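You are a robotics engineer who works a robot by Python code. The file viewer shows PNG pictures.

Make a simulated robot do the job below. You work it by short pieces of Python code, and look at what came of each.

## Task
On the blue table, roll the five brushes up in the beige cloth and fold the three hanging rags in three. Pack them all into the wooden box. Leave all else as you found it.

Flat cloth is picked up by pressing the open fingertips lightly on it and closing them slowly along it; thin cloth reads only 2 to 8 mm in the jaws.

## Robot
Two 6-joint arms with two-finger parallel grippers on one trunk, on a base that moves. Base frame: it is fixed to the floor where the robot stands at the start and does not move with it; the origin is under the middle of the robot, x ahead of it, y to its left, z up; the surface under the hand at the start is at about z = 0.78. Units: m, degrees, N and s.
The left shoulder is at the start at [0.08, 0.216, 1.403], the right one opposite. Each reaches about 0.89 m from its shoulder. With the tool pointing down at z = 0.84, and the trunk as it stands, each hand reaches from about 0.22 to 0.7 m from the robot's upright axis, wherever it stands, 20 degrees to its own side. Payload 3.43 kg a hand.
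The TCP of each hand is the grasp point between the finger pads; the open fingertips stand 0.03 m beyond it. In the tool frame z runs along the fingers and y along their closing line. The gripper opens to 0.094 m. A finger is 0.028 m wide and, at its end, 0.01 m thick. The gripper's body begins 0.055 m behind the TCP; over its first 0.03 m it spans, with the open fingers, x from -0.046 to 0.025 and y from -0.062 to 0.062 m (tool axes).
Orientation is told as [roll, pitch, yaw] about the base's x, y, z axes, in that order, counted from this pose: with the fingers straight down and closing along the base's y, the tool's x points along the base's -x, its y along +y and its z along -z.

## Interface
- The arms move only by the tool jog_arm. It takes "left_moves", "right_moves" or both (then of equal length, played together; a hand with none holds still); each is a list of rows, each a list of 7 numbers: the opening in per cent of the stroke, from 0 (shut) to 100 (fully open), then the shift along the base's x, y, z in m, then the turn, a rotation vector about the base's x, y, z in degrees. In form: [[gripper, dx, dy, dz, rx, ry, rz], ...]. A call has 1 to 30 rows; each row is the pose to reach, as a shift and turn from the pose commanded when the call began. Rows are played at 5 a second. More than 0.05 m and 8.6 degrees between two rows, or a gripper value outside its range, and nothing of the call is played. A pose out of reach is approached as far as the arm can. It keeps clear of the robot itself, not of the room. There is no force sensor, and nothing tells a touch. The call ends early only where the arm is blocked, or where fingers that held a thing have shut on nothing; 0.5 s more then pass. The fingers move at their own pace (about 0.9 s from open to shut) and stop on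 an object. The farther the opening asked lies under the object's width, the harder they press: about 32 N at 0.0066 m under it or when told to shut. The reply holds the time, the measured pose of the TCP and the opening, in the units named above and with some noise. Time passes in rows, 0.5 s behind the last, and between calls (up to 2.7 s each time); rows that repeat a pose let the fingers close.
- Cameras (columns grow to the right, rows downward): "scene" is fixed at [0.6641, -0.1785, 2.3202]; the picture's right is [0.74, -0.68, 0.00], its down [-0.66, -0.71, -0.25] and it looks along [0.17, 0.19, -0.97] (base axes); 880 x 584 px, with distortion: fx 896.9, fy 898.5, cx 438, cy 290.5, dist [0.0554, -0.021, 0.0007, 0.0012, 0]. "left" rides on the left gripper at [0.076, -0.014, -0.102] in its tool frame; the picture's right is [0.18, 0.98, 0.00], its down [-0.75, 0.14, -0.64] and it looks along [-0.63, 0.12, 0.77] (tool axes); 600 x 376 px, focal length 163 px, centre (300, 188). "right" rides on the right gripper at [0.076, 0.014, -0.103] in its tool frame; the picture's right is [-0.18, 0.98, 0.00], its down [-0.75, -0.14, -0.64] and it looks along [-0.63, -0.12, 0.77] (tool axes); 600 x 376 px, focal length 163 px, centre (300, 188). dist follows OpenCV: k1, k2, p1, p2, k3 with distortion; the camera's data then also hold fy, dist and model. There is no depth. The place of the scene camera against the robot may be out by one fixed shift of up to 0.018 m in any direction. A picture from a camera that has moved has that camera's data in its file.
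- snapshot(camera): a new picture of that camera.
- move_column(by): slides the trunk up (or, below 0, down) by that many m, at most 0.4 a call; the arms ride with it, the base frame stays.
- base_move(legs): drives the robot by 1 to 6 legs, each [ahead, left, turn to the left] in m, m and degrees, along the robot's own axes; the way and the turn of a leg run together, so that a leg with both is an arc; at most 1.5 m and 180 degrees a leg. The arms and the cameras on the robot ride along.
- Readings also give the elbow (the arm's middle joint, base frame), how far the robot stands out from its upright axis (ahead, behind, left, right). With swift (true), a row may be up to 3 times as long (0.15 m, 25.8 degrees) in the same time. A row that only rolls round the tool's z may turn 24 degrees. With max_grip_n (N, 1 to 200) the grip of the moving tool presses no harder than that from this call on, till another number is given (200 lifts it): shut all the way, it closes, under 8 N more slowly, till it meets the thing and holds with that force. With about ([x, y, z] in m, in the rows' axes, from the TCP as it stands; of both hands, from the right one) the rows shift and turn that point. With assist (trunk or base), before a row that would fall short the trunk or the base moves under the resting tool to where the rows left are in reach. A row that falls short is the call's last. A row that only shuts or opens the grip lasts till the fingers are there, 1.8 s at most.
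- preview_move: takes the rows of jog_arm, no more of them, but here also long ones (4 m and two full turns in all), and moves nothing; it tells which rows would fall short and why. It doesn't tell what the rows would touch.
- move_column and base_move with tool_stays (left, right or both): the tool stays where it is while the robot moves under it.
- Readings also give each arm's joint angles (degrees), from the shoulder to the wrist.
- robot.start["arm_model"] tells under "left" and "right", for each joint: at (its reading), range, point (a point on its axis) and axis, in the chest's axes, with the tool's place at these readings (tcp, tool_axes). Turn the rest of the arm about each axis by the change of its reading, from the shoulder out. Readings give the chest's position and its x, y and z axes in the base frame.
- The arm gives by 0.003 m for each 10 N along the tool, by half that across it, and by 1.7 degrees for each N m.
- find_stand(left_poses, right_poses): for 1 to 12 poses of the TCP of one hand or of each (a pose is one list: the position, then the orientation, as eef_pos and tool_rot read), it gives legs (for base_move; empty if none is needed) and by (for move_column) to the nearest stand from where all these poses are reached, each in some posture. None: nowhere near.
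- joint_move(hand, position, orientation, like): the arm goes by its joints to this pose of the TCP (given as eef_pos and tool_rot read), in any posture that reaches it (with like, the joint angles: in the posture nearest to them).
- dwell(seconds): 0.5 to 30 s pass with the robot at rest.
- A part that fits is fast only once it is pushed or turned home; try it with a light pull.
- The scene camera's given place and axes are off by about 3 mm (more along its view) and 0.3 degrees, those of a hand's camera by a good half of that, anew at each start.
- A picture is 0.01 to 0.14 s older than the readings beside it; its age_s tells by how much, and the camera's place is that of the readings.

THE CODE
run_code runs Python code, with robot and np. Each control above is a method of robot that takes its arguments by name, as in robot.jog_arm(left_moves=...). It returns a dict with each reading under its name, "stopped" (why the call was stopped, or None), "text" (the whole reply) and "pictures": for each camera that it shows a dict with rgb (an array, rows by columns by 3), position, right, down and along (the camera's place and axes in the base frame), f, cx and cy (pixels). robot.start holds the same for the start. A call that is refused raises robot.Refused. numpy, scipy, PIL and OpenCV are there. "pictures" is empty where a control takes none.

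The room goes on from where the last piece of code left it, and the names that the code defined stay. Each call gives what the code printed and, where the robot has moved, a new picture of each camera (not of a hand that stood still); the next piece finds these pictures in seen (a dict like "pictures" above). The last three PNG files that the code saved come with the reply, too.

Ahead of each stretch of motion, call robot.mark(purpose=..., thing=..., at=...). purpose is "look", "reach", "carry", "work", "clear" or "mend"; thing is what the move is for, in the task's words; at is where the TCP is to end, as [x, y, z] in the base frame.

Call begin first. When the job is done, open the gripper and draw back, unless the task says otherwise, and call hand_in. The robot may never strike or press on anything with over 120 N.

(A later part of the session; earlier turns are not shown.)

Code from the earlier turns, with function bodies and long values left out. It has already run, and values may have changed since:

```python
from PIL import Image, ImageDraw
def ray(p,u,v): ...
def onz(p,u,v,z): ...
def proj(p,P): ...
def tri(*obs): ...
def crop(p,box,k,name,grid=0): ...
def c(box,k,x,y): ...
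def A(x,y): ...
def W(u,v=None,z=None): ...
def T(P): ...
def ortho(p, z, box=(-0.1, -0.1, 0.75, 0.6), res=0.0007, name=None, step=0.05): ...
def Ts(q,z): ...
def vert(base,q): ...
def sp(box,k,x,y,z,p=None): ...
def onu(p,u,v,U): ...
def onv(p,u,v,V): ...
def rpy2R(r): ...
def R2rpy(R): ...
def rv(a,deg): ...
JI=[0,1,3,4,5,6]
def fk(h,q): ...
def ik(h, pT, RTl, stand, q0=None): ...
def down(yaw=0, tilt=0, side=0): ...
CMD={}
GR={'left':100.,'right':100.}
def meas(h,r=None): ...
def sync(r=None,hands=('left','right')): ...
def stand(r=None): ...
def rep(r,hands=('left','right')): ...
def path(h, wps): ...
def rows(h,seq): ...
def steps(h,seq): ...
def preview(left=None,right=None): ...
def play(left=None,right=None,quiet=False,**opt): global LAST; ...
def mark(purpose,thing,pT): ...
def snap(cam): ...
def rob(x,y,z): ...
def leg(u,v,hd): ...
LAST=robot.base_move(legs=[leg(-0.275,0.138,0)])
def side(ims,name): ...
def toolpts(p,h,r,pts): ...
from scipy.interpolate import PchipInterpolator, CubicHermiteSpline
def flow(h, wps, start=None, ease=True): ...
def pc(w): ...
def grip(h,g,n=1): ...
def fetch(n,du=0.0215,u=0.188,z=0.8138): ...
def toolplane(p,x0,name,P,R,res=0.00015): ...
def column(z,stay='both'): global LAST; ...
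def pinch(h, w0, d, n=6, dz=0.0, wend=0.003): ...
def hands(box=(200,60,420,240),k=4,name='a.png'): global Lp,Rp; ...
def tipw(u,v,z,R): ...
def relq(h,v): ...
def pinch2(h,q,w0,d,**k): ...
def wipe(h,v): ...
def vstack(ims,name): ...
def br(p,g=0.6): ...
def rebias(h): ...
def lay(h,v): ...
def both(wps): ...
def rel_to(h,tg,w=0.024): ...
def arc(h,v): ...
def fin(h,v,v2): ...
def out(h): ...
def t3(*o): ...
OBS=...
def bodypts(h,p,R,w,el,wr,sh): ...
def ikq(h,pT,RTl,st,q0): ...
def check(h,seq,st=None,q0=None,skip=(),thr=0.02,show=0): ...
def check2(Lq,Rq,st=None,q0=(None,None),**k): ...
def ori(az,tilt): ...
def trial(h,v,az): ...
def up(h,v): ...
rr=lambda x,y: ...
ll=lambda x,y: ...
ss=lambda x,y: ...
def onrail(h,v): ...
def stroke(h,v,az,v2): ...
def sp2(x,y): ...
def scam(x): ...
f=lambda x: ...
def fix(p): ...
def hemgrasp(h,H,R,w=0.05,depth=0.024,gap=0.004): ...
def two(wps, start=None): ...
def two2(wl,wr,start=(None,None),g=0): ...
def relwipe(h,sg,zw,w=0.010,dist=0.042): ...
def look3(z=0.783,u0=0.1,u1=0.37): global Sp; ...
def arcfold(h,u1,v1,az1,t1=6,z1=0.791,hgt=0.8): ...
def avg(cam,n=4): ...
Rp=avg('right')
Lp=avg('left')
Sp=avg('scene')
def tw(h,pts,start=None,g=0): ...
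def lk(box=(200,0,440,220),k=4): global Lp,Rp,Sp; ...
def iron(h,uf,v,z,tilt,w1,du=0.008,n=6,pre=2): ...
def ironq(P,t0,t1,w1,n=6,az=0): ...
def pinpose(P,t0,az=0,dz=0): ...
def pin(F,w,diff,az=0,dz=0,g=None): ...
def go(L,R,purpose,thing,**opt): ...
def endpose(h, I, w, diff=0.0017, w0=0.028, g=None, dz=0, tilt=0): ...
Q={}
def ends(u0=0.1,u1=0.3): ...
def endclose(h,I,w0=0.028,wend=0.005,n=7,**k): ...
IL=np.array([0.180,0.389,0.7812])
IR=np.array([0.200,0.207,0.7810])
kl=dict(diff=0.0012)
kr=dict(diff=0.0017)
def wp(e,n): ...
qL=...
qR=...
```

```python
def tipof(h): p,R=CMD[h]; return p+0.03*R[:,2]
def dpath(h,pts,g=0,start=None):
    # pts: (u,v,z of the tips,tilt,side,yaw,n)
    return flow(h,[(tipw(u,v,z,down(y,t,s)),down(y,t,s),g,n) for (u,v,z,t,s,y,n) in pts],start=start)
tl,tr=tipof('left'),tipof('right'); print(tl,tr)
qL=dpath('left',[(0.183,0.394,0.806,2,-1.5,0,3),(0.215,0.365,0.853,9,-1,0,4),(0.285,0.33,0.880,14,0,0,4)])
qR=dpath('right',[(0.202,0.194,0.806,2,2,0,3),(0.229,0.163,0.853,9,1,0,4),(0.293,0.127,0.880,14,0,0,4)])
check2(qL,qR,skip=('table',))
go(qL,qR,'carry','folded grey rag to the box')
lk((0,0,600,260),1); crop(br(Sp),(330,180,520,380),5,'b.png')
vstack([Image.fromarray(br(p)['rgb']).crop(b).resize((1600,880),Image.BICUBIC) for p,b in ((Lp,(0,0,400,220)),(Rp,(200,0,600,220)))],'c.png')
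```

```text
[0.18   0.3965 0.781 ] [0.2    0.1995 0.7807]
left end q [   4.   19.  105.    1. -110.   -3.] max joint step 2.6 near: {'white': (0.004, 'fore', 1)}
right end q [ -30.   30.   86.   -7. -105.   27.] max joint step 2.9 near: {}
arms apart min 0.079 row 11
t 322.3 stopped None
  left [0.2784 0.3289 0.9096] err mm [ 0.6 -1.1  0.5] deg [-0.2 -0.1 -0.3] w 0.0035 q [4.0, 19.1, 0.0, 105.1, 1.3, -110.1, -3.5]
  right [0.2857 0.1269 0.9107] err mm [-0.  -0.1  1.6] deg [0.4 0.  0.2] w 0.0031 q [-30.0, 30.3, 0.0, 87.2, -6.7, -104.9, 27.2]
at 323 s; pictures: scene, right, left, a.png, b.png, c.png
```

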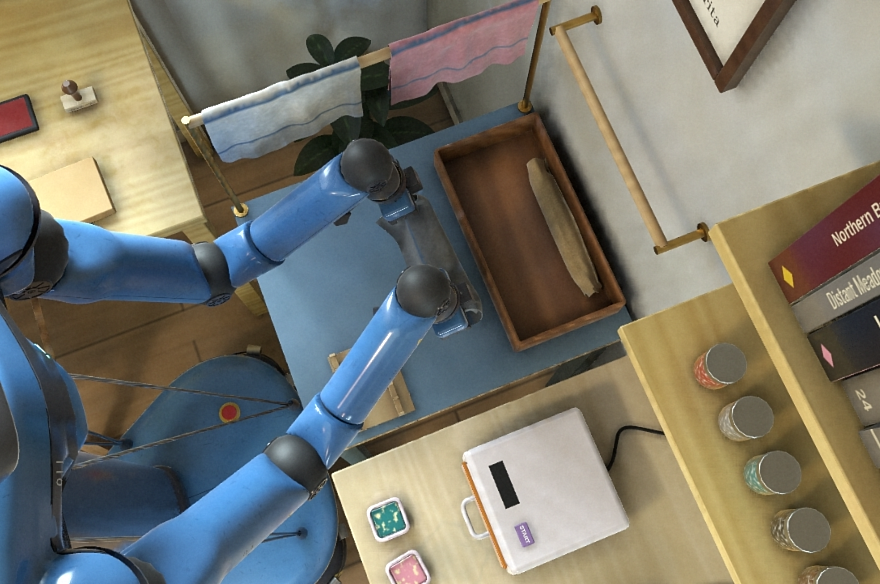

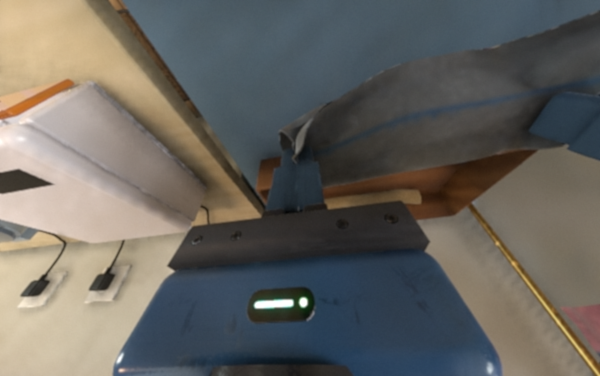

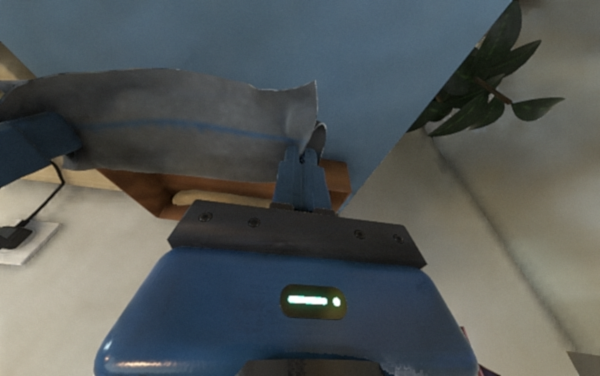

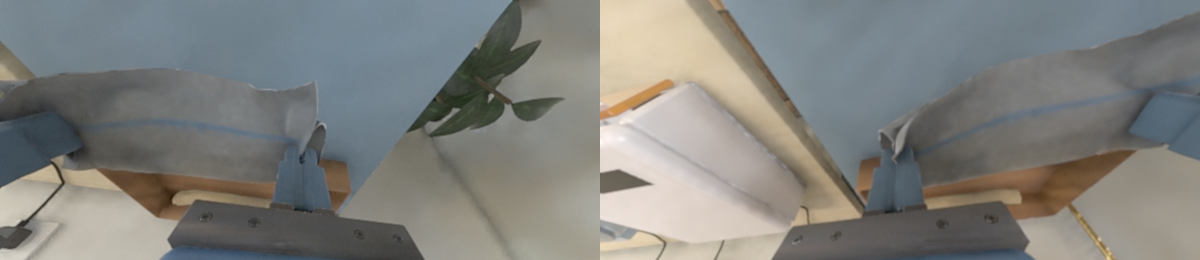

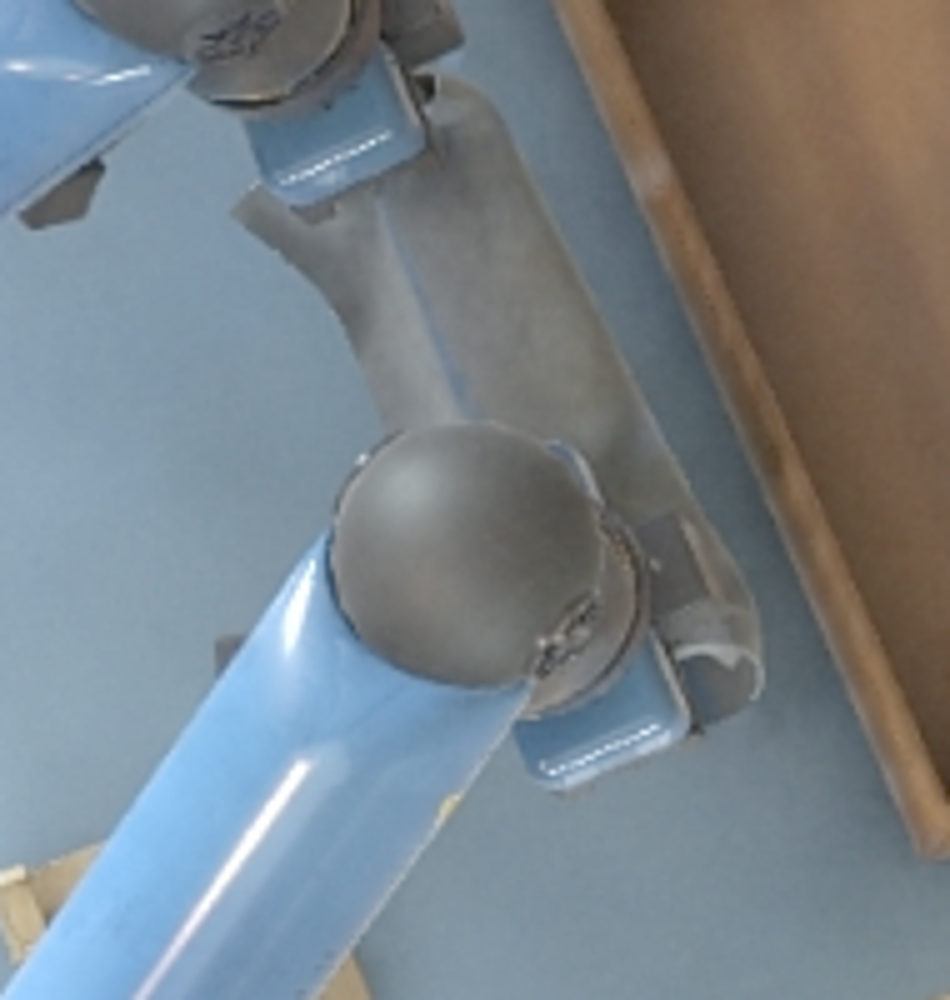

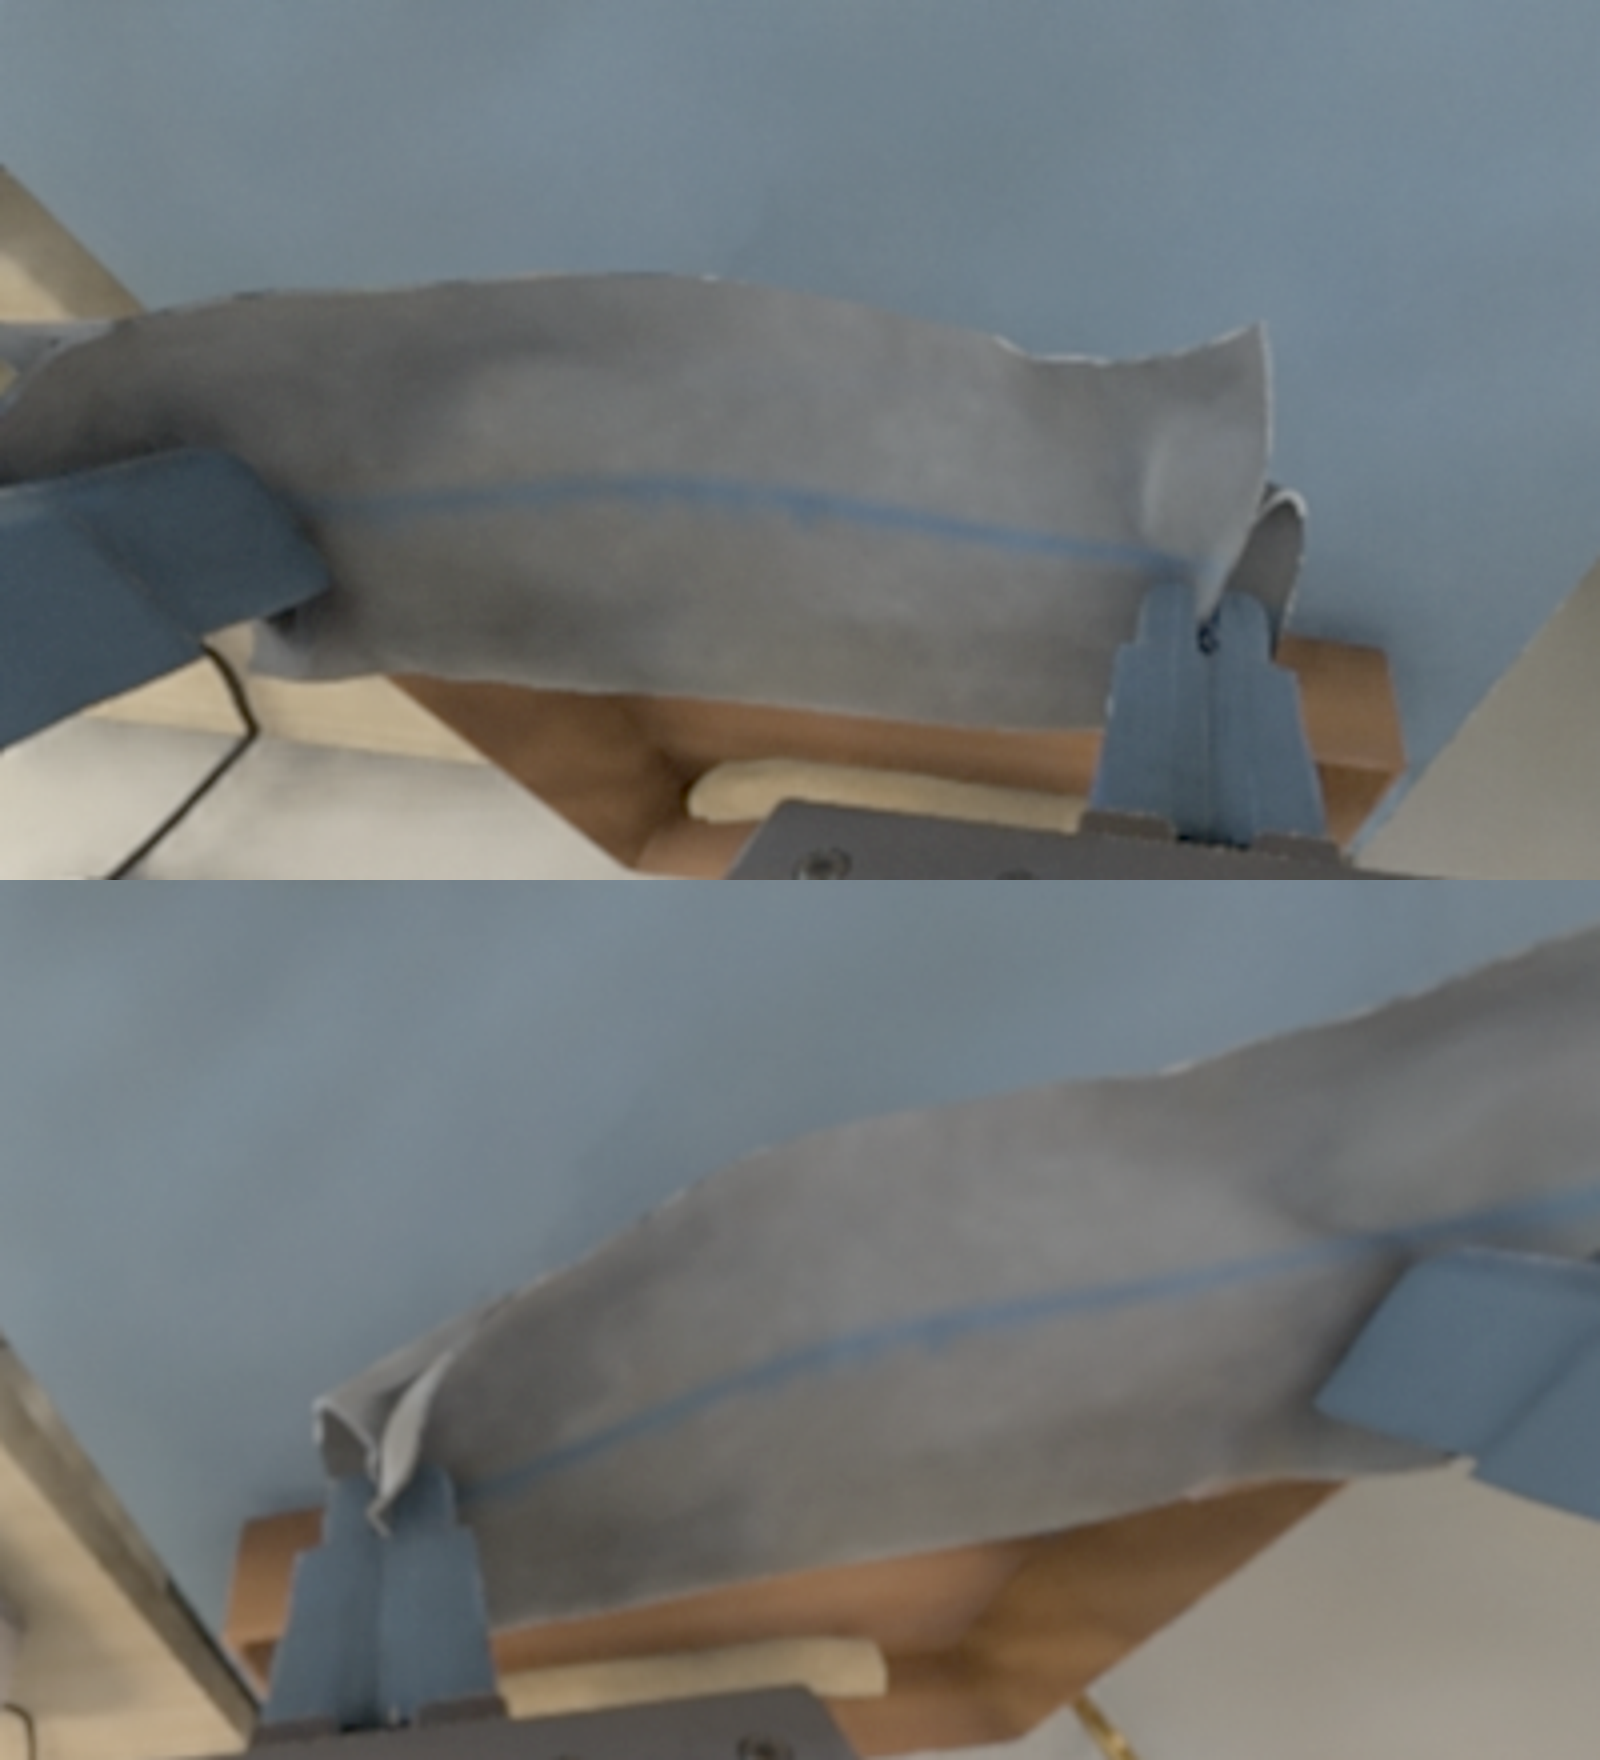

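```python
qL=dpath('left',[(0.35,0.312,0.897,15,0,0,3),(0.425,0.302,0.885,15,0,0,4),(0.443,0.301,0.835,15,0,0,3),(0.444,0.301,0.7945,14,0,0,4)])
qR=dpath('right',[(0.358,0.109,0.897,18,0,0,3),(0.433,0.099,0.885,21,0,0,4),(0.451,0.098,0.835,22,0,0,3),(0.452,0.098,0.796,22,0,0,4)])
check2(qL,qR,skip=('table',))
go(qL,qR,'carry','folded grey rag into the box')
def inbox():
    global Lp,Rp,Sp
    Rp=avg('right',2);Lp=avg('left',2);Sp=avg('scene',2)
    ortho(br(Sp),0.792,box=(0.35,0.02,0.6,0.45),res=0.0004,step=0.02,name='b.png')
    vstack([Image.fromarray(br(p,0.5)['rgb']).crop(b).resize((1400,770),Image.BICUBIC) for p,b in ((Lp,(0,0,400,220)),(Rp,(200,0,600,220)))],'c.png')
inbox()
```

```text
left end q [  0.  44.  47.  -0. -77.   0.] max joint step 6.2 near: {}
right end q [-22.  52.  29.  -9. -61.  25.] max joint step 5.8 near: {}
arms apart min 0.079 row 3
t 325.9 stopped None
  left [0.4377 0.2995 0.8258] err mm [ 1.  -1.5  2.2] deg [-0.1 -0.3 -0.2] w 0.0035 q [0.1, 43.7, 0.0, 47.6, 0.1, -77.0, -0.1]
  right [0.441  0.0979 0.8257] err mm [ 0.3 -0.1  1.9] deg [ 0.2 -0.1  0.4] w 0.0031 q [-21.8, 51.6, 0.0, 30.7, -8.7, -61.8, 24.0]
at 326 s; pictures: scene, right, left, b.png, c.png
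```

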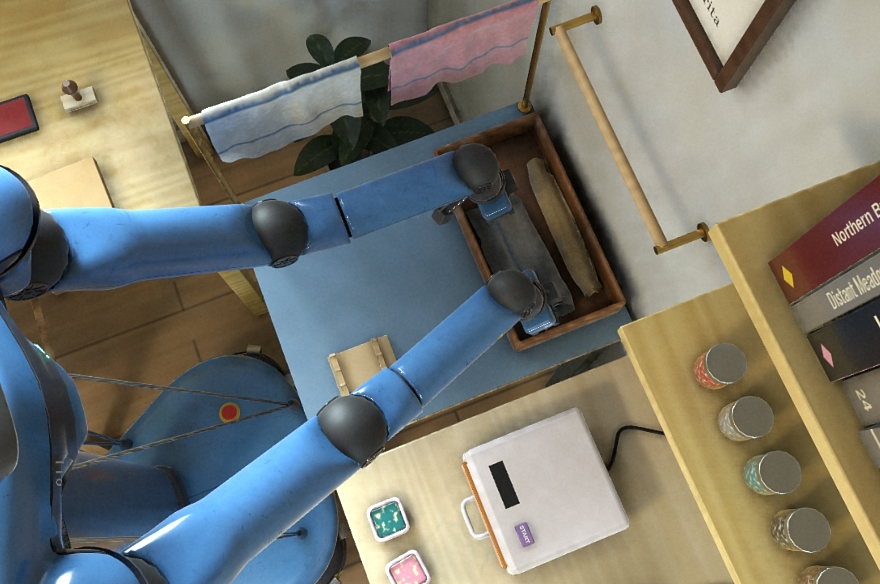

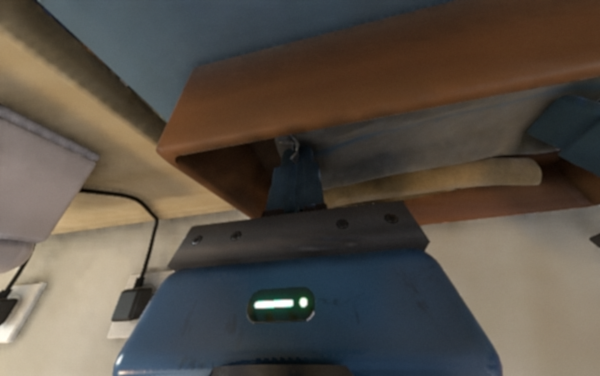

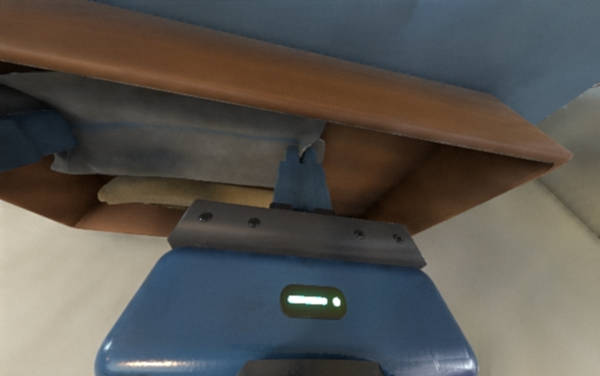

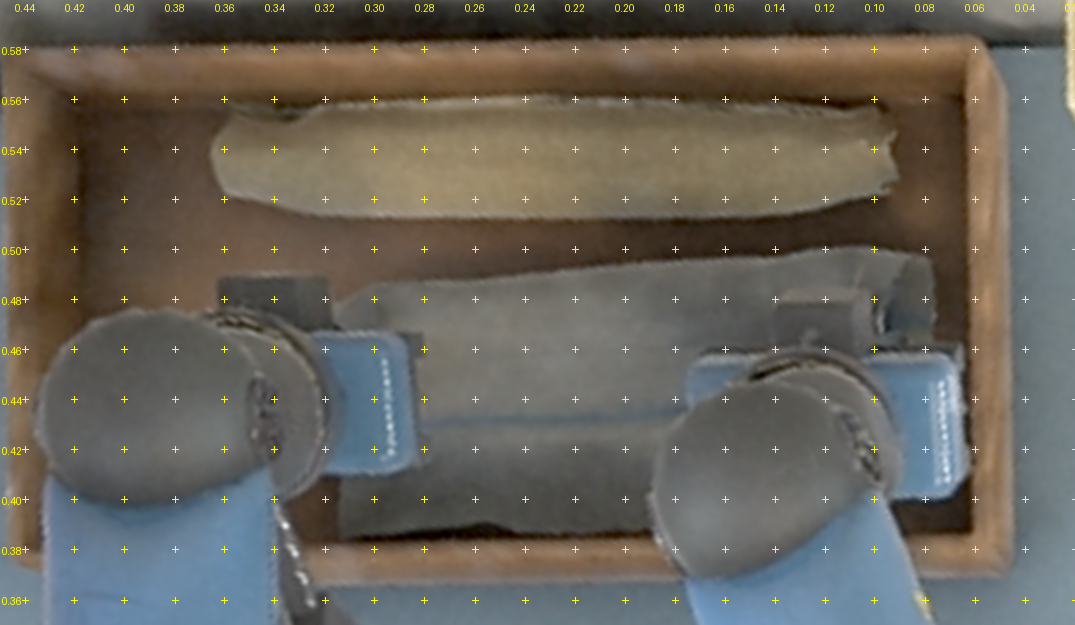

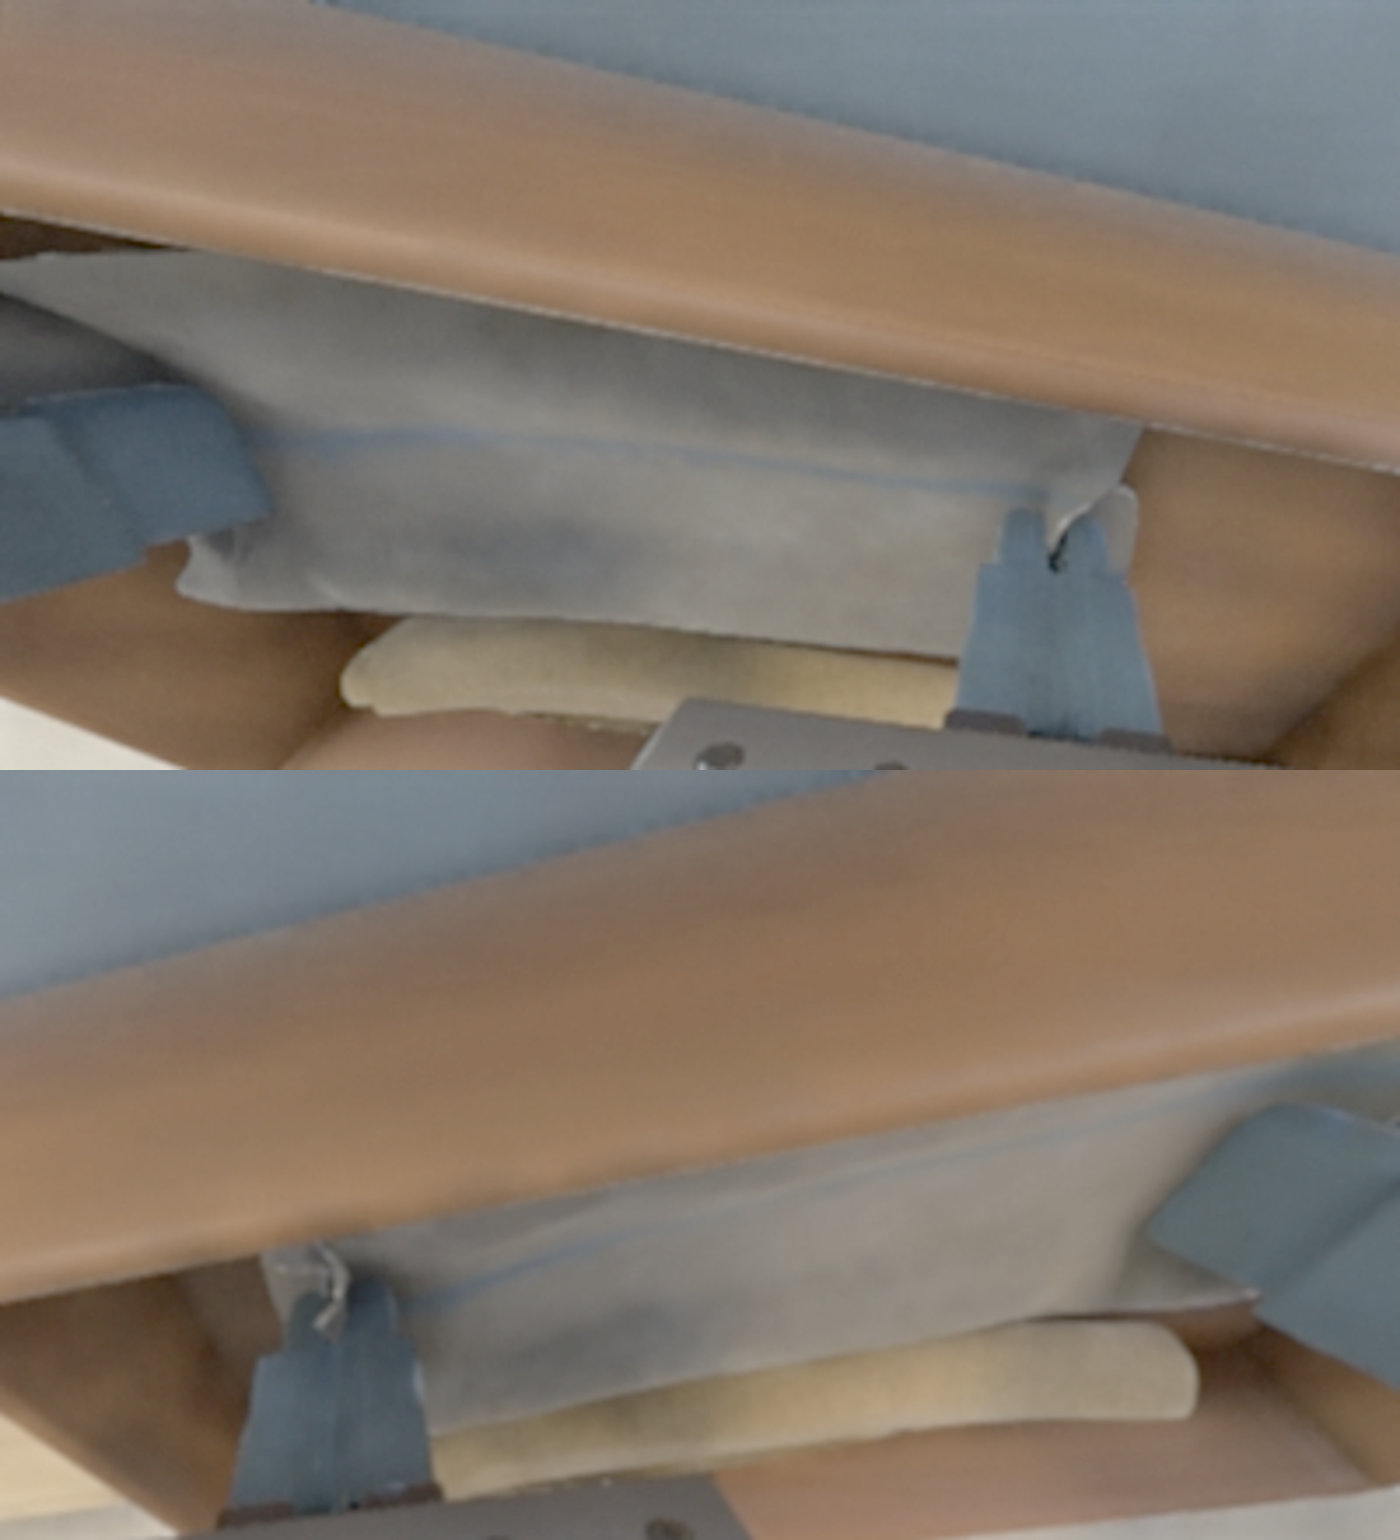

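```python
def release(h,w=0.022,up=0.075,back=0.03):
    p,R=CMD[h]; sg=1 if h=='left' else -1; y=np.array([0,sg,0.])
    q=[(p+y*0.001+[0,0,0.001],R,pc(0.010)),(p+y*0.004+[0,0,0.002],R,pc(0.017)),(p+y*0.008+[0,0,0.003],R,pc(w)),(p+y*0.010+[0,0,0.004],R,pc(w))]
    z=R[:,2]; P=q[-1][0]
    return q+flow(h,[(P+[0,0,0.006]-0.012*z,R,pc(w),2),(P+[-back,0,up],R,pc(w),4)],start=q[-1])
qL,qR=release('left'),release('right')
check2(qL,qR,skip=('table',))
go(qL,qR,'clear','grey rag: let go in the box',max_grip_n=200)
inbox()
```

```text
left end q [  1.  38.  71.   0. -96.  -1.] max joint step 5.9 near: {}
right end q [-22.  42.  63.  -8. -85.  21.] max joint step 6.8 near: {'boxR': (0.009, 'finger', 4)}
arms apart min 0.081 row 1
t 328.4 stopped None
  left [0.4071 0.3111 0.9026] err mm [ 0.3  0.1 -0. ] deg [ 0.1 -0.2 -0.3] w 0.0218 q [1.2, 38.2, 0.0, 71.5, 0.2, -95.6, -1.2]
  right [0.4104 0.0876 0.9036] err mm [-0.4 -0.4  0.8] deg [ 0.3 -0.1  0. ] w 0.0222 q [-22.0, 41.6, 0.0, 63.9, -7.8, -84.8, 21.1]
at 328 s; pictures: scene, right, left, b.png, c.png
```

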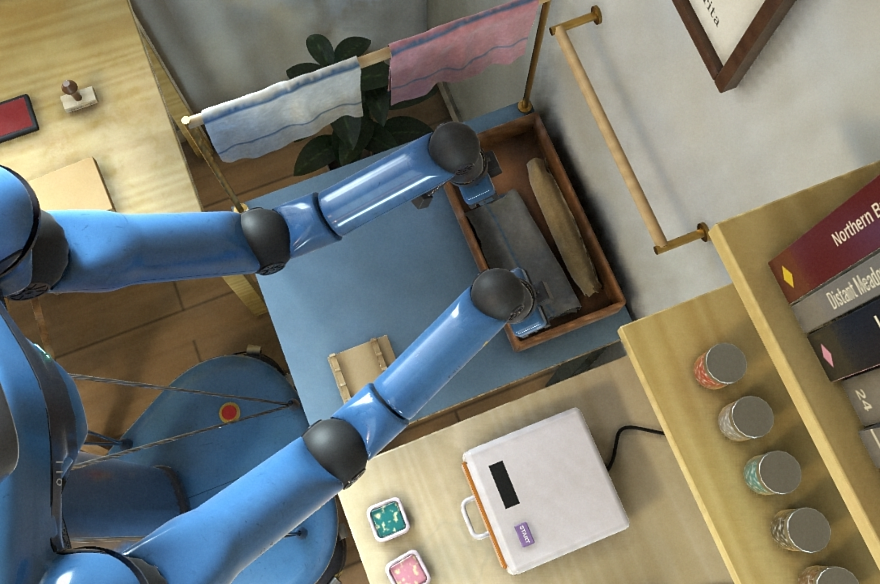

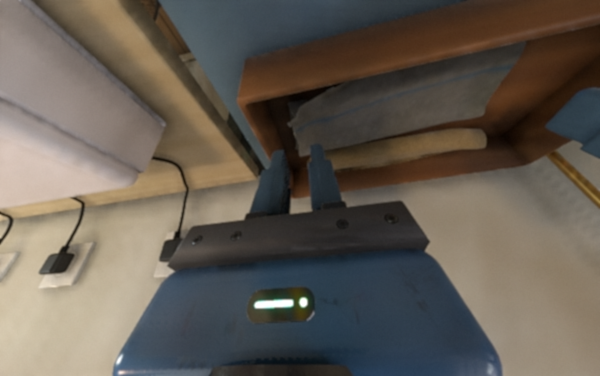

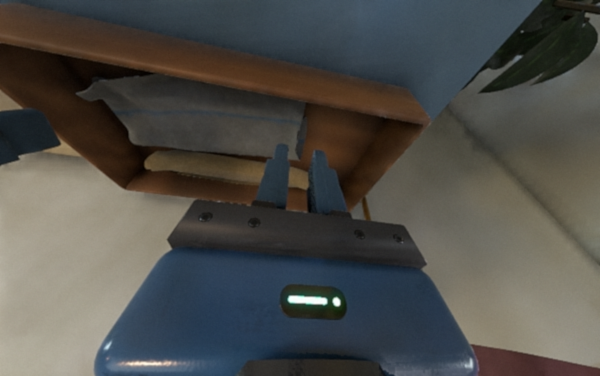

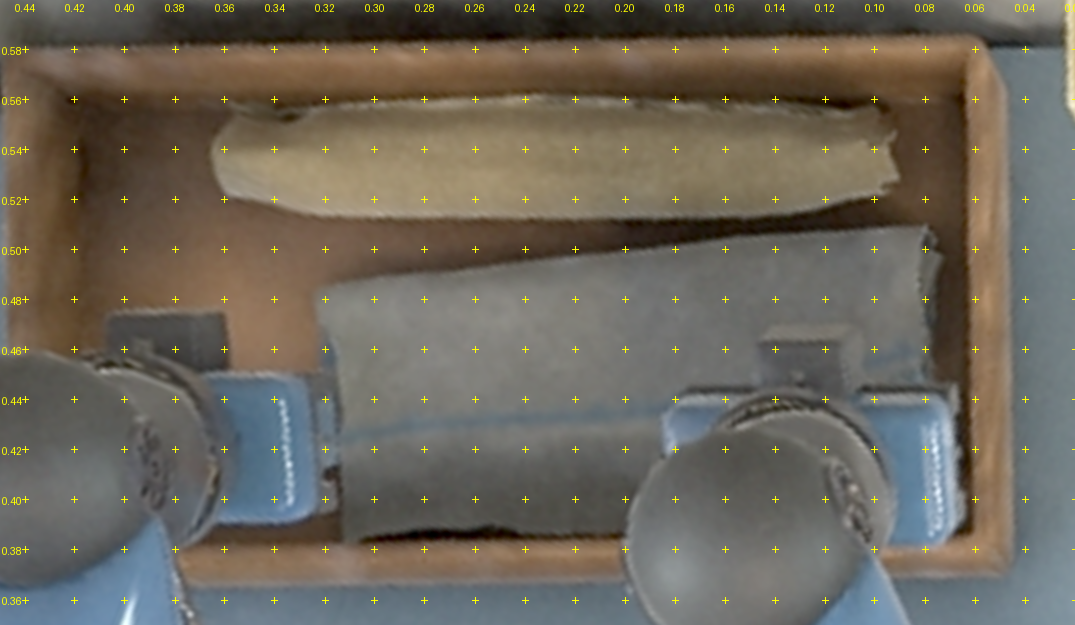

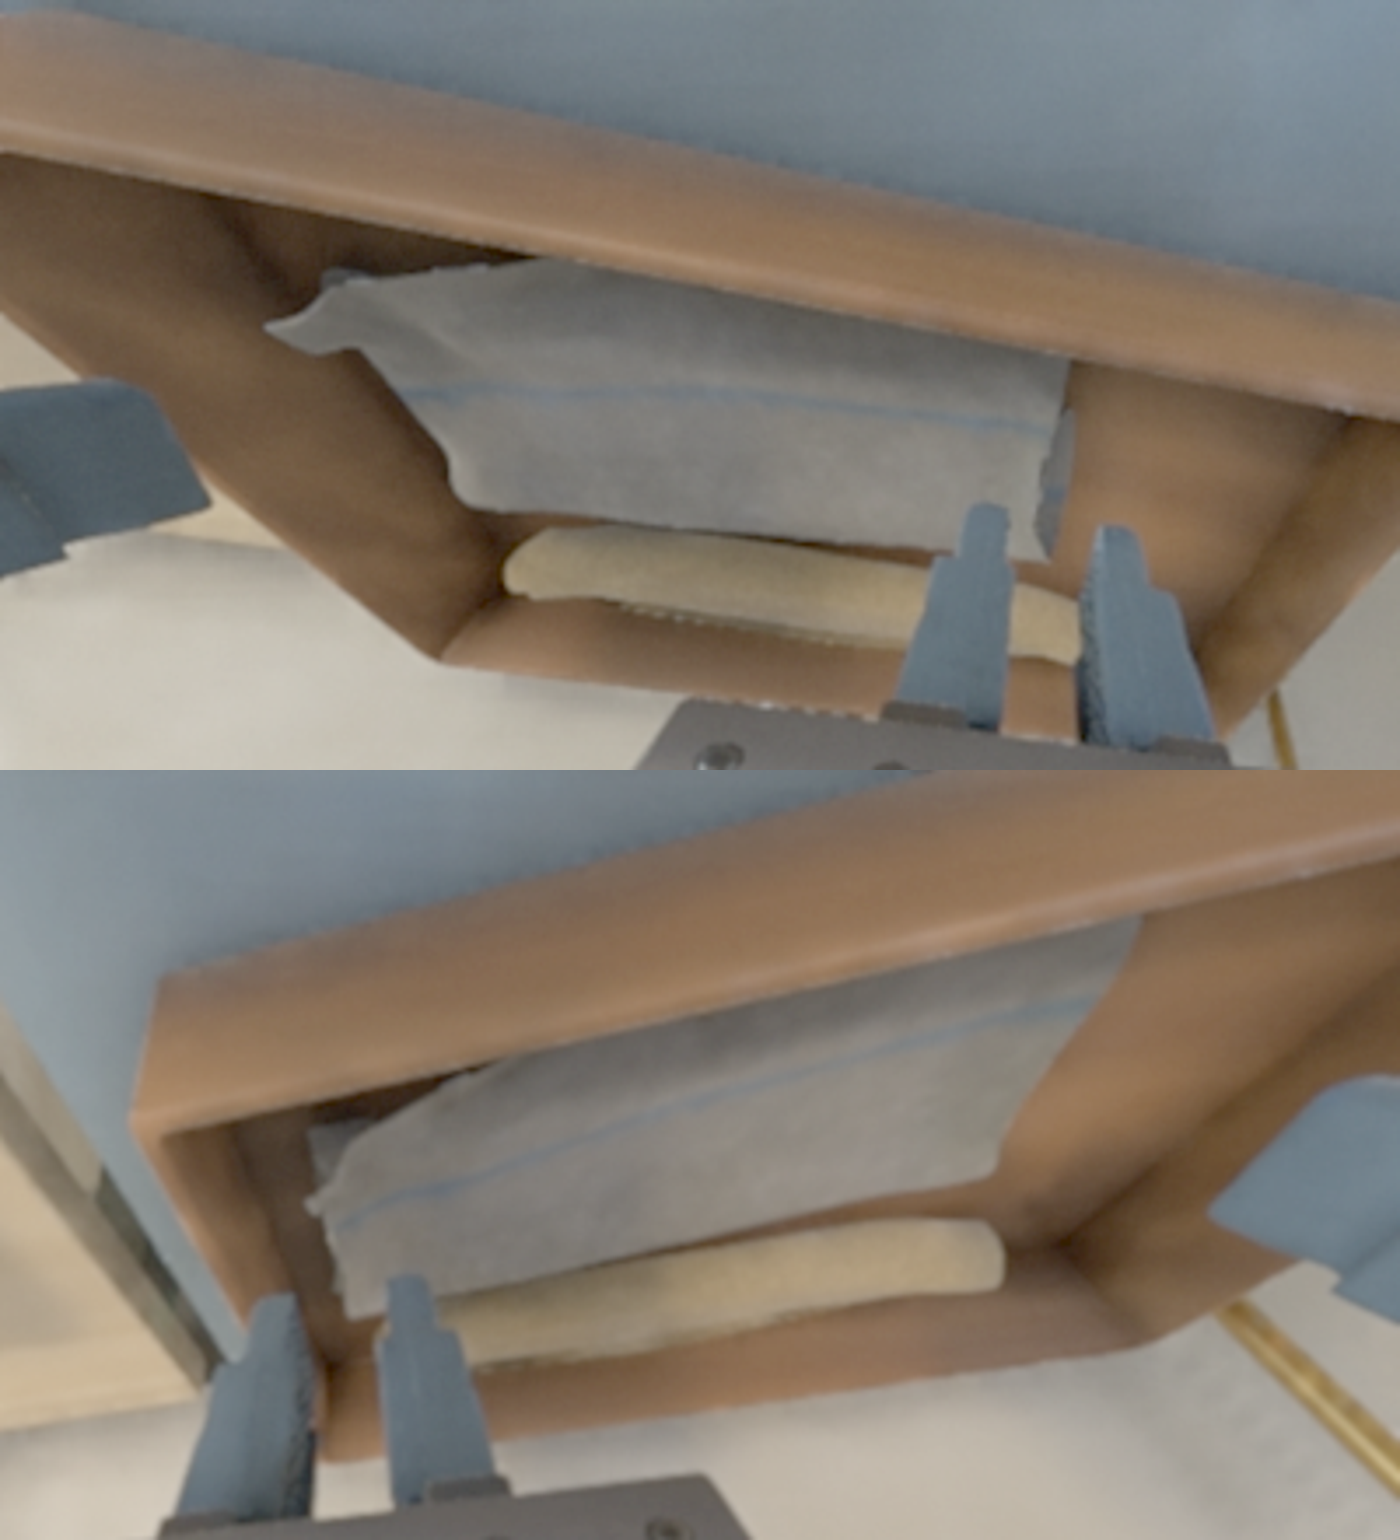

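```python
st=stand()
for cz in (1.29,1.24,1.19):
  s=(st[0],st[1],st[2],cz)
  for az in (65,78,90):
    out=[]
    for h,u in (('left',0.05),('right',0.254)):
        for (v,z,t) in ((0.48,0.955,116),(0.50,1.11,90),(0.21,1.16,85)):
            R=ori(az,t); best=None
            for q0 in ([10,0,100,90,-90,0],[10,0,100,-90,90,180],[-40,30,60,90,-60,0],[-40,30,60,-90,60,0],[10,0,100,-90,-90,0],[10,0,100,90,90,0]):
                r=ik(h,tipw(u,v,z,R),R,s,q0)
                if best is None or r[1]<best[1]-1e-4: best=r
            out.append((h[0],t,best[0].astype(int).tolist(),float(best[1])))
    print(cz,az); [print('    ',o) for o in out]
crop(br(Sp),(170,0,560,190),5,'a.png',10)
```

```text
1.29 65
     ('l', 116, [-4, -28, 106, 60, 77, 20], 0.0)
     ('l', 90, [-6, -23, 147, 97, 75, -35], 0.0191)
     ('l', 85, [-62, 14, 130, 61, 115, -58], 0.0021)
     ('r', 116, [-49, 47, 12, -18, 55, -73], 0.0208)
     ('r', 90, [-49, 37, 76, 37, -28, -124], 0.0)
     ('r', 85, [-20, 19, 121, 50, -68, -120], 0.0)
1.29 78
     ('l', 116, [-7, -20, 102, 64, 90, 10], 0.0)
     ('l', 90, [-8, -14, 145, 92, 87, -41], 0.0)
     ('l', 85, [-57, 16, 124, 56, 115, -58], 0.0258)
     ('r', 116, [-45, 48, 12, -34, 58, -57], 0.0325)
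     ('r', 90, [-44, 41, 69, 64, -39, -148], 0.0)
     ('r', 85, [-15, 24, 112, 66, -76, -129], 0.0)
1.29 90
     ('l', 116, [-7, -14, 96, 65, 100, 4], 0.0)
     ('l', 90, [-8, -6, 138, 85, 96, -42], 0.0)
     ('l', 85, [-52, 19, 120, 51, 115, -59], 0.0478)
     ('r', 116, [-42, 49, 12, -46, 62, -46], 0.049)
     ('r', 90, [-41, 47, 56, 79, -51, -163], 0.0)
     ('r', 85, [-13, 30, 102, 78, -84, -137], 0.0)
1.24 65
     ('l', 116, [-4, -29, 116, 62, 73, 12], 0.0)
     ('l', 90, [-7, -14, 147, 93, 78, -43], 0.0435)
     ('l', 85, [-62, 21, 132, 58, 111, -67], 0.0)
     ('r', 116, [-48, 46, 20, -19, 53, -71], 0.0)
     ('r', 90, [-49, 40, 80, 30, -33, -116], 0.0)
     ('r', 85, [-20, 25, 123, 48, -73, -113], 0.0)
1.24 78
     ('l', 116, [-7, -22, 112, 64, 86, 2], 0.0)
     ('l', 90, [-8, -6, 147, 90, 88, -51], 0.0135)
     ('l', 85, [-57, 25, 124, 52, 115, -66], 0.004)
     ('r', 116, [-44, 51, 12, -35, 60, -56], 0.0114)
     ('r', 90, [-44, 43, 73, 57, -42, -138], 0.0)
     ('r', 85, [-15, 30, 114, 65, -79, -122], 0.0)
1.24 90
     ('l', 116, [-7, -15, 107, 64, 96, -5], 0.0)
     ('l', 90, [-8, 1, 143, 84, 95, -53], 0.0)
     ('l', 85, [-52, 26, 120, 47, 115, -66], 0.0249)
     ('r', 116, [-41, 52, 12, -47, 64, -43], 0.0289)
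     ('r', 90, [-41, 49, 61, 73, -53, -154], 0.0)
     ('r', 85, [-13, 35, 104, 77, -85, -130], 0.0)
1.19 65
     ('l', 116, [-4, -30, 126, 64, 69, 4], 0.0)
     ('l', 90, [-7, -1, 147, 91, 82, -55], 0.0629)
     ('l', 85, [-62, 29, 133, 55, 106, -75], 0.0)
     ('r', 116, [-48, 38, 46, -26, 37, -61], 0.0)
     ('r', 90, [-49, 43, 83, 26, -39, -111], 0.0)
     ('r', 85, [-20, 32, 124, 47, -79, -107], 0.0)
1.19 78
     ('l', 116, [-7, -22, 121, 65, 82, -6], 0.0)
     ('l', 90, [-8, 5, 147, 87, 89, -62], 0.0289)
     ('l', 85, [-57, 32, 125, 49, 111, -73], 0.0)
     ('r', 116, [-44, 44, 33, -40, 51, -45], 0.0)
     ('r', 90, [-44, 47, 76, 51, -46, -131], 0.0)
     ('r', 85, [-15, 36, 115, 64, -82, -116], 0.0)
1.19 90
     ('l', 116, [-7, -15, 116, 63, 92, -13], 0.0)
     ('l', 90, [-8, 9, 146, 83, 93, -65], 0.0)
     ('l', 85, [-51, 35, 118, 43, 115, -72], 0.0026)
     ('r', 116, [-41, 55, 12, -47, 66, -41], 0.0106)
     ('r', 90, [-41, 52, 65, 69, -55, -146], 0.0)
     ('r', 85, [-13, 41, 105, 77, -87, -124], 0.0)
at 328 s; pictures: a.png
```

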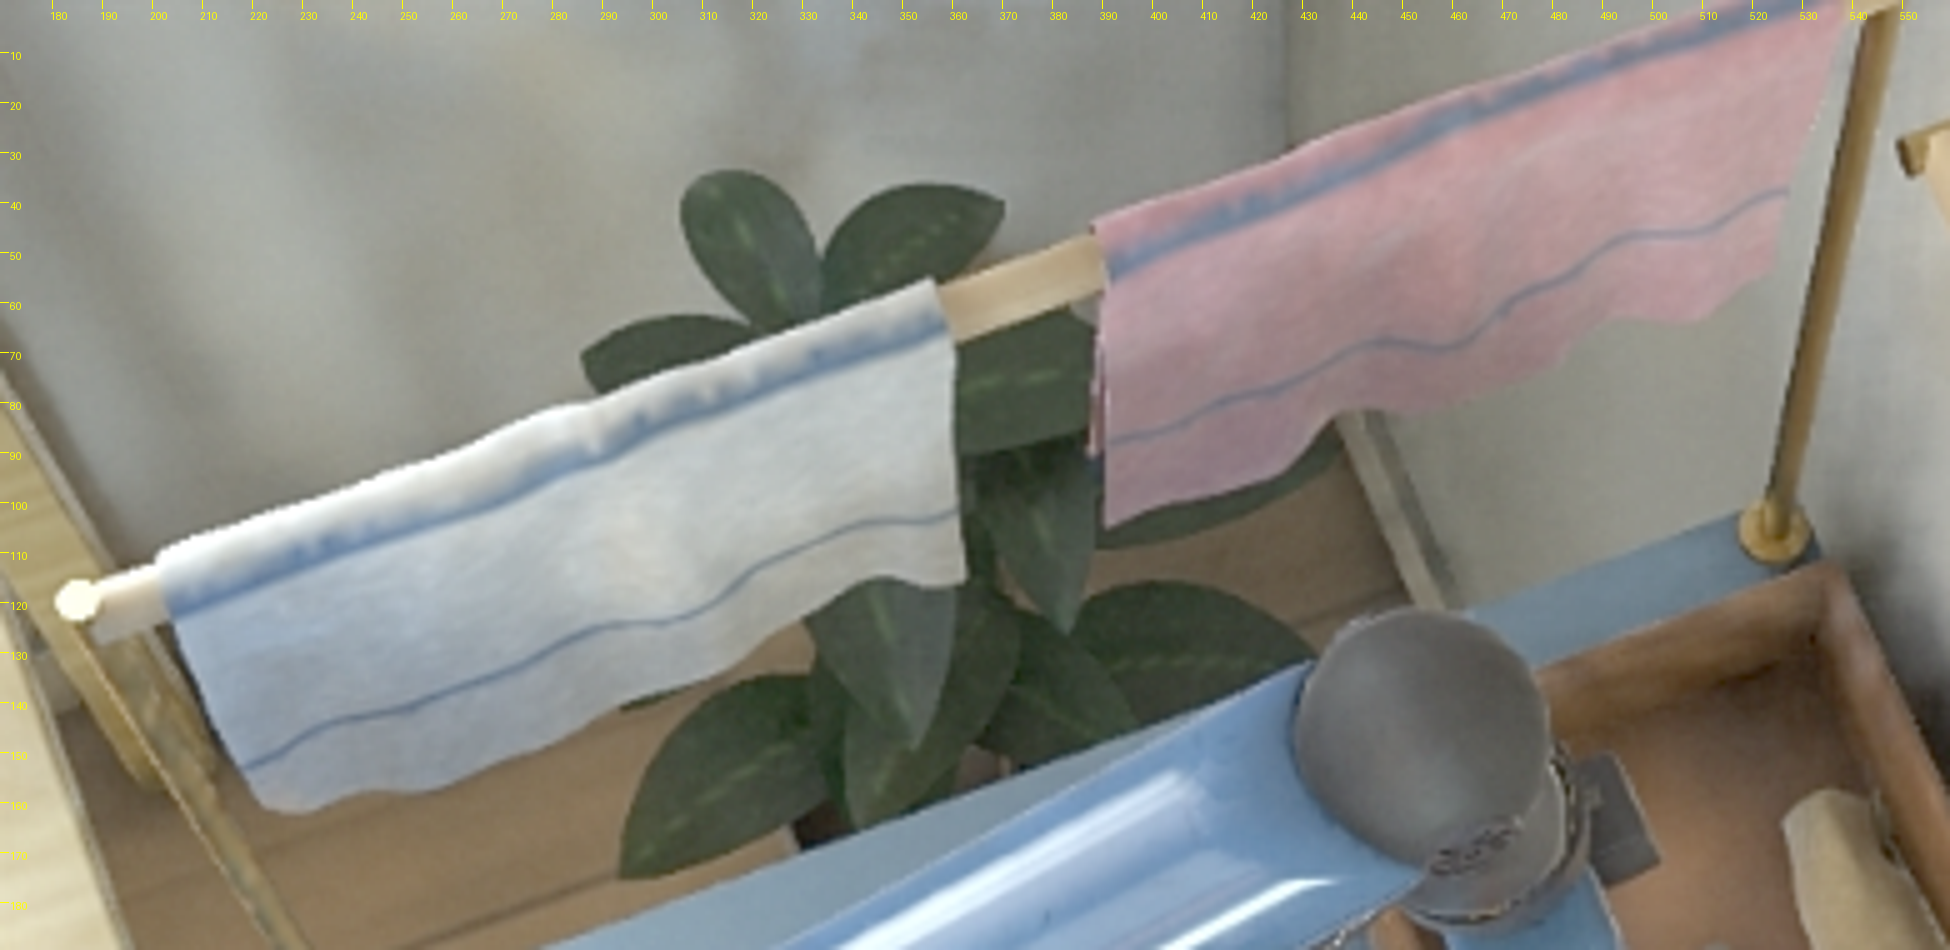

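```python
def fkT(h,q,st=None):
    st=st or stand(); Rc=rv([0,0,1],st[2]); a,b,_=fk(h,q)
    return Rc@a+[st[0],st[1],st[3]],Rc@b
def qof(h,p,R,q0,st=None):
    q,e,_=ikq(h,p,R,st or stand(),np.array(q0,float))
    if e>0.001: print('ik miss',h,np.round(p,3),round(e,4),q.round(0))
    return q
def qnow(h): return qof(h,*CMD[h],np.array(LAST[h+'_joint angles'])[JI])
st=stand()
for cz in (1.29,1.19,1.16):
  s=(st[0],st[1],st[2],cz); print(cz)
  if cz>1.25:
    for az in (80,90):
      for v,z in ((0.41,1.125),(0.50,1.11),(0.473,1.11)):
        R=ori(az,90)
        print(az,v,qof('left',tipw(0.065,v,z,R),R,[-8,-6,138,-95,-96,138],s).round(0),qof('right',tipw(0.24,v,z,R),R,[-44,41,69,-116,39,32],s).round(0))
  else:
    for az in (70,80,90):
      for t in (110,116):
        R=ori(az,t)
        print(az,t,qof('left',tipw(0.05,0.478,0.975,R),R,[-8,-15,116,-117,-92,160],s).round(0),qof('right',tipw(0.254,0.478,0.975,R),R,[-44,44,33,-40,51,-45],s).round(0))
```

```text
1.29
80 0.41 [ -28.   -4.  139. -103. -103.  133.] [ -37.   31.   89. -118.   51.   40.]
80 0.5 [ -8. -10. 142. -89. -89. 138.] [ -44.   40.   70. -116.   40.   32.]
80 0.473 [-14.  -9. 141. -93. -93. 138.] [ -42.   36.   76. -117.   43.   34.]
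90 0.41 [ -25.    2.  133. -108. -107.  133.] [ -34.   36.   80. -107.   60.   31.]
90 0.5 [ -7.  -4. 135. -95. -96. 138.] [ -42.   45.   61. -103.   51.   20.]
90 0.473 [ -13.   -3.  135.  -99. -100.  138.] [ -40.   42.   67. -105.   53.   24.]
1.19
70 110 [  -9.  -27.  132. -107.  -75.  169.] [-46.  35.  58. -52.  29. -33.]
ik miss left [0.041 0.453 0.962] 0.0087 [  -8.  -27.  129. -112.  -75.  172.]
70 116 [  -8.  -27.  129. -112.  -75.  172.] [-47.  38.  49. -37.  37. -48.]
80 110 [ -10.  -20.  127. -109.  -85.  164.] [-43.  40.  50. -58.  42. -25.]
80 116 [  -8.  -21.  124. -115.  -83.  169.] [-43.  43.  39. -45.  49. -38.]
90 110 [  -9.  -14.  122. -112.  -92.  159.] [-40.  48.  34. -60.  57. -25.]
ik miss right [0.254 0.451 0.962] 0.003 [-41.  57.  13. -48.  66. -40.]
90 116 [  -7.  -15.  119. -117.  -90.  164.] [-41.  57.  13. -48.  66. -40.]
1.16
70 110 [  -9.  -26.  136. -106.  -74.  164.] [-46.  35.  63. -61.  26. -23.]
70 116 [  -6.  -26.  133. -113.  -71.  171.] [-47.  37.  56. -42.  32. -42.]
80 110 [ -10.  -19.  132. -109.  -83.  158.] [-43.  39.  56. -64.  39. -17.]
80 116 [  -8.  -20.  128. -114.  -80.  164.] [-43.  42.  48. -50.  45. -31.]
90 110 [  -9.  -13.  127. -112.  -90.  154.] [-40.  46.  43. -64.  53. -17.]
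90 116 [  -7.  -14.  124. -117.  -88.  159.] [-41.  50.  31. -53.  59. -29.]
at 328 s; pictures: none, as the robot has not moved
```

```python
def jflow(h,qs,ns,gs,st=None,ease=True):
    ts=np.r_[0,np.cumsum(ns)].astype(float); X=np.c_[np.array(qs,float),gs]
    D=PchipInterpolator(ts,X).derivative()(ts) if len(ts)>2 else np.array([X[1]-X[0]]*2)/ts[1]
    if ease: D[0]*=0.5; D[-1]*=0.35
    f=CubicHermiteSpline(ts,X,D); out=[]; J=f(np.arange(1,ts[-1]+1))
    for x in J:
        p,R=fkT(h,x[:6],st); out.append((p,R,float(np.clip(x[6],0,100))))
    return out,J[:,:6]
OBS['grey']=((0.385,0.075,0.786),(0.51,0.32,0.80))
R=ori(80,90)
qL1=qof('left',tipw(0.062,0.405,1.128,R),R,[-28,-4,139,-103,-103,133]); qR1=qof('right',tipw(0.238,0.405,1.128,R),R,[-37,31,89,-118,51,40])
qL0,qR0=qnow('left'),qnow('right'); print(qL0.round(),qR0.round())
L,JL=jflow('left',[qL0,qL1],[22],[GR['left'],100]); Rr,JR=jflow('right',[qR0,qR1],[22],[GR['right'],100])
for i in range(0,22,2): print(i+1,(L[i][0]+0.03*L[i][1][:,2]).round(3),(Rr[i][0]+0.03*Rr[i][1][:,2]).round(3),JR[i].round(0))
print(JR[:,4].round(1))
check2(L,Rr,show=7); r=preview(L,Rr)
```

```text
[  1.  38.  71.   0. -96.  -1.] [-22.  42.  63.  -8. -85.  21.]
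1 [0.41  0.314 0.873] [0.437 0.087 0.884] [-22.  42.  64. -11. -81.  22.]
3 [0.398 0.321 0.875] [0.472 0.086 0.915] [-23.  41.  66. -19. -72.  23.]
5 [0.382 0.33  0.883] [0.505 0.091 0.967] [-25.  40.  68. -29. -59.  25.]
7 [0.359 0.341 0.9  ] [0.524 0.111 1.037] [-26.  39.  71. -40. -45.  27.]
9 [0.329 0.353 0.926] [0.518 0.149 1.114] [-28.  37.  74. -52. -30.  29.]
11 [0.291 0.364 0.961] [0.484 0.204 1.178] [-30.  36.  77. -65. -14.  31.]
13 [0.247 0.374 0.999] [0.43  0.266 1.215] [-32.  35.  80. -78.   2.  34.]
15 [0.198 0.383 1.038] [0.369 0.323 1.22 ] [-33.  33.  83. -90.  16.  36.]
17 [0.15  0.391 1.073] [0.314 0.366 1.199] [ -35.   32.   86. -101.   30.   38.]
19 [0.106 0.398 1.102] [0.273 0.392 1.168] [ -36.   31.   88. -110.   41.   39.]
21 [0.073 0.403 1.122] [0.246 0.403 1.139] [ -37.   31.   90. -116.   49.   41.]
[-81.1 -76.7 -71.6 -65.8 -59.4 -52.6 -45.3 -37.8 -30.  -22.1 -14.1  -6.2   1.6   9.1  16.4  23.3  29.6  35.5  40.6  45.   48.6  51.2]
    1 [  0.  37.  73.  -2. -96.   3.] el [0.04 0.3  1.02] wr [0.35 0.3  1.1 ]
    8 [ -9.  24.  95. -36. -98.  45.] el [-0.03  0.27  0.97] wr [0.26 0.22 1.09]
    15 [ -21.    7.  122.  -77. -101.   98.] el [-0.13  0.27  0.94] wr [0.12 0.17 1.11]
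    22 [ -29.   -4.  139. -104. -103.  133.] el [-0.2   0.29  0.93] wr [0.02 0.17 1.13]
left end q [ -29.   -4.  139. -104. -103.  133.] max joint step 7.8 near: {}
    1 [-22.  42.  64. -11. -81.  22.] el [ 0.04 -0.03  1.04] wr [0.33 0.09 1.09]
    8 [-27.  38.  73. -46. -38.  28.] el [ 0.01 -0.02  1.03] wr [0.29 0.13 1.1 ]
    15 [-33.  33.  83. -90.  16.  36.] el [-0.02 -0.    1.01] wr [0.24 0.16 1.12]
    22 [ -37.   30.   90. -118.   51.   41.] el [-0.04 -0.    1.  ] wr [0.2  0.17 1.13]
right end q [ -37.   30.   90. -118.   51.   41.] max joint step 8.0 near: {}
arms apart min -0.008 row 13
left 22 max step [ 0.03  10.491]
right 22 max step [ 0.041 10.436]
right hand would fall short: row 11, 12, 13, 14, 15 (row 11: the arm would meet the other arm; short by 0.006 m and 2.0 degrees; the last pose is in reach with the trunk moved by -0.05 m; with assist the robot looks for a place from which the rows are in reach)
at 328 s; pictures: scene
```

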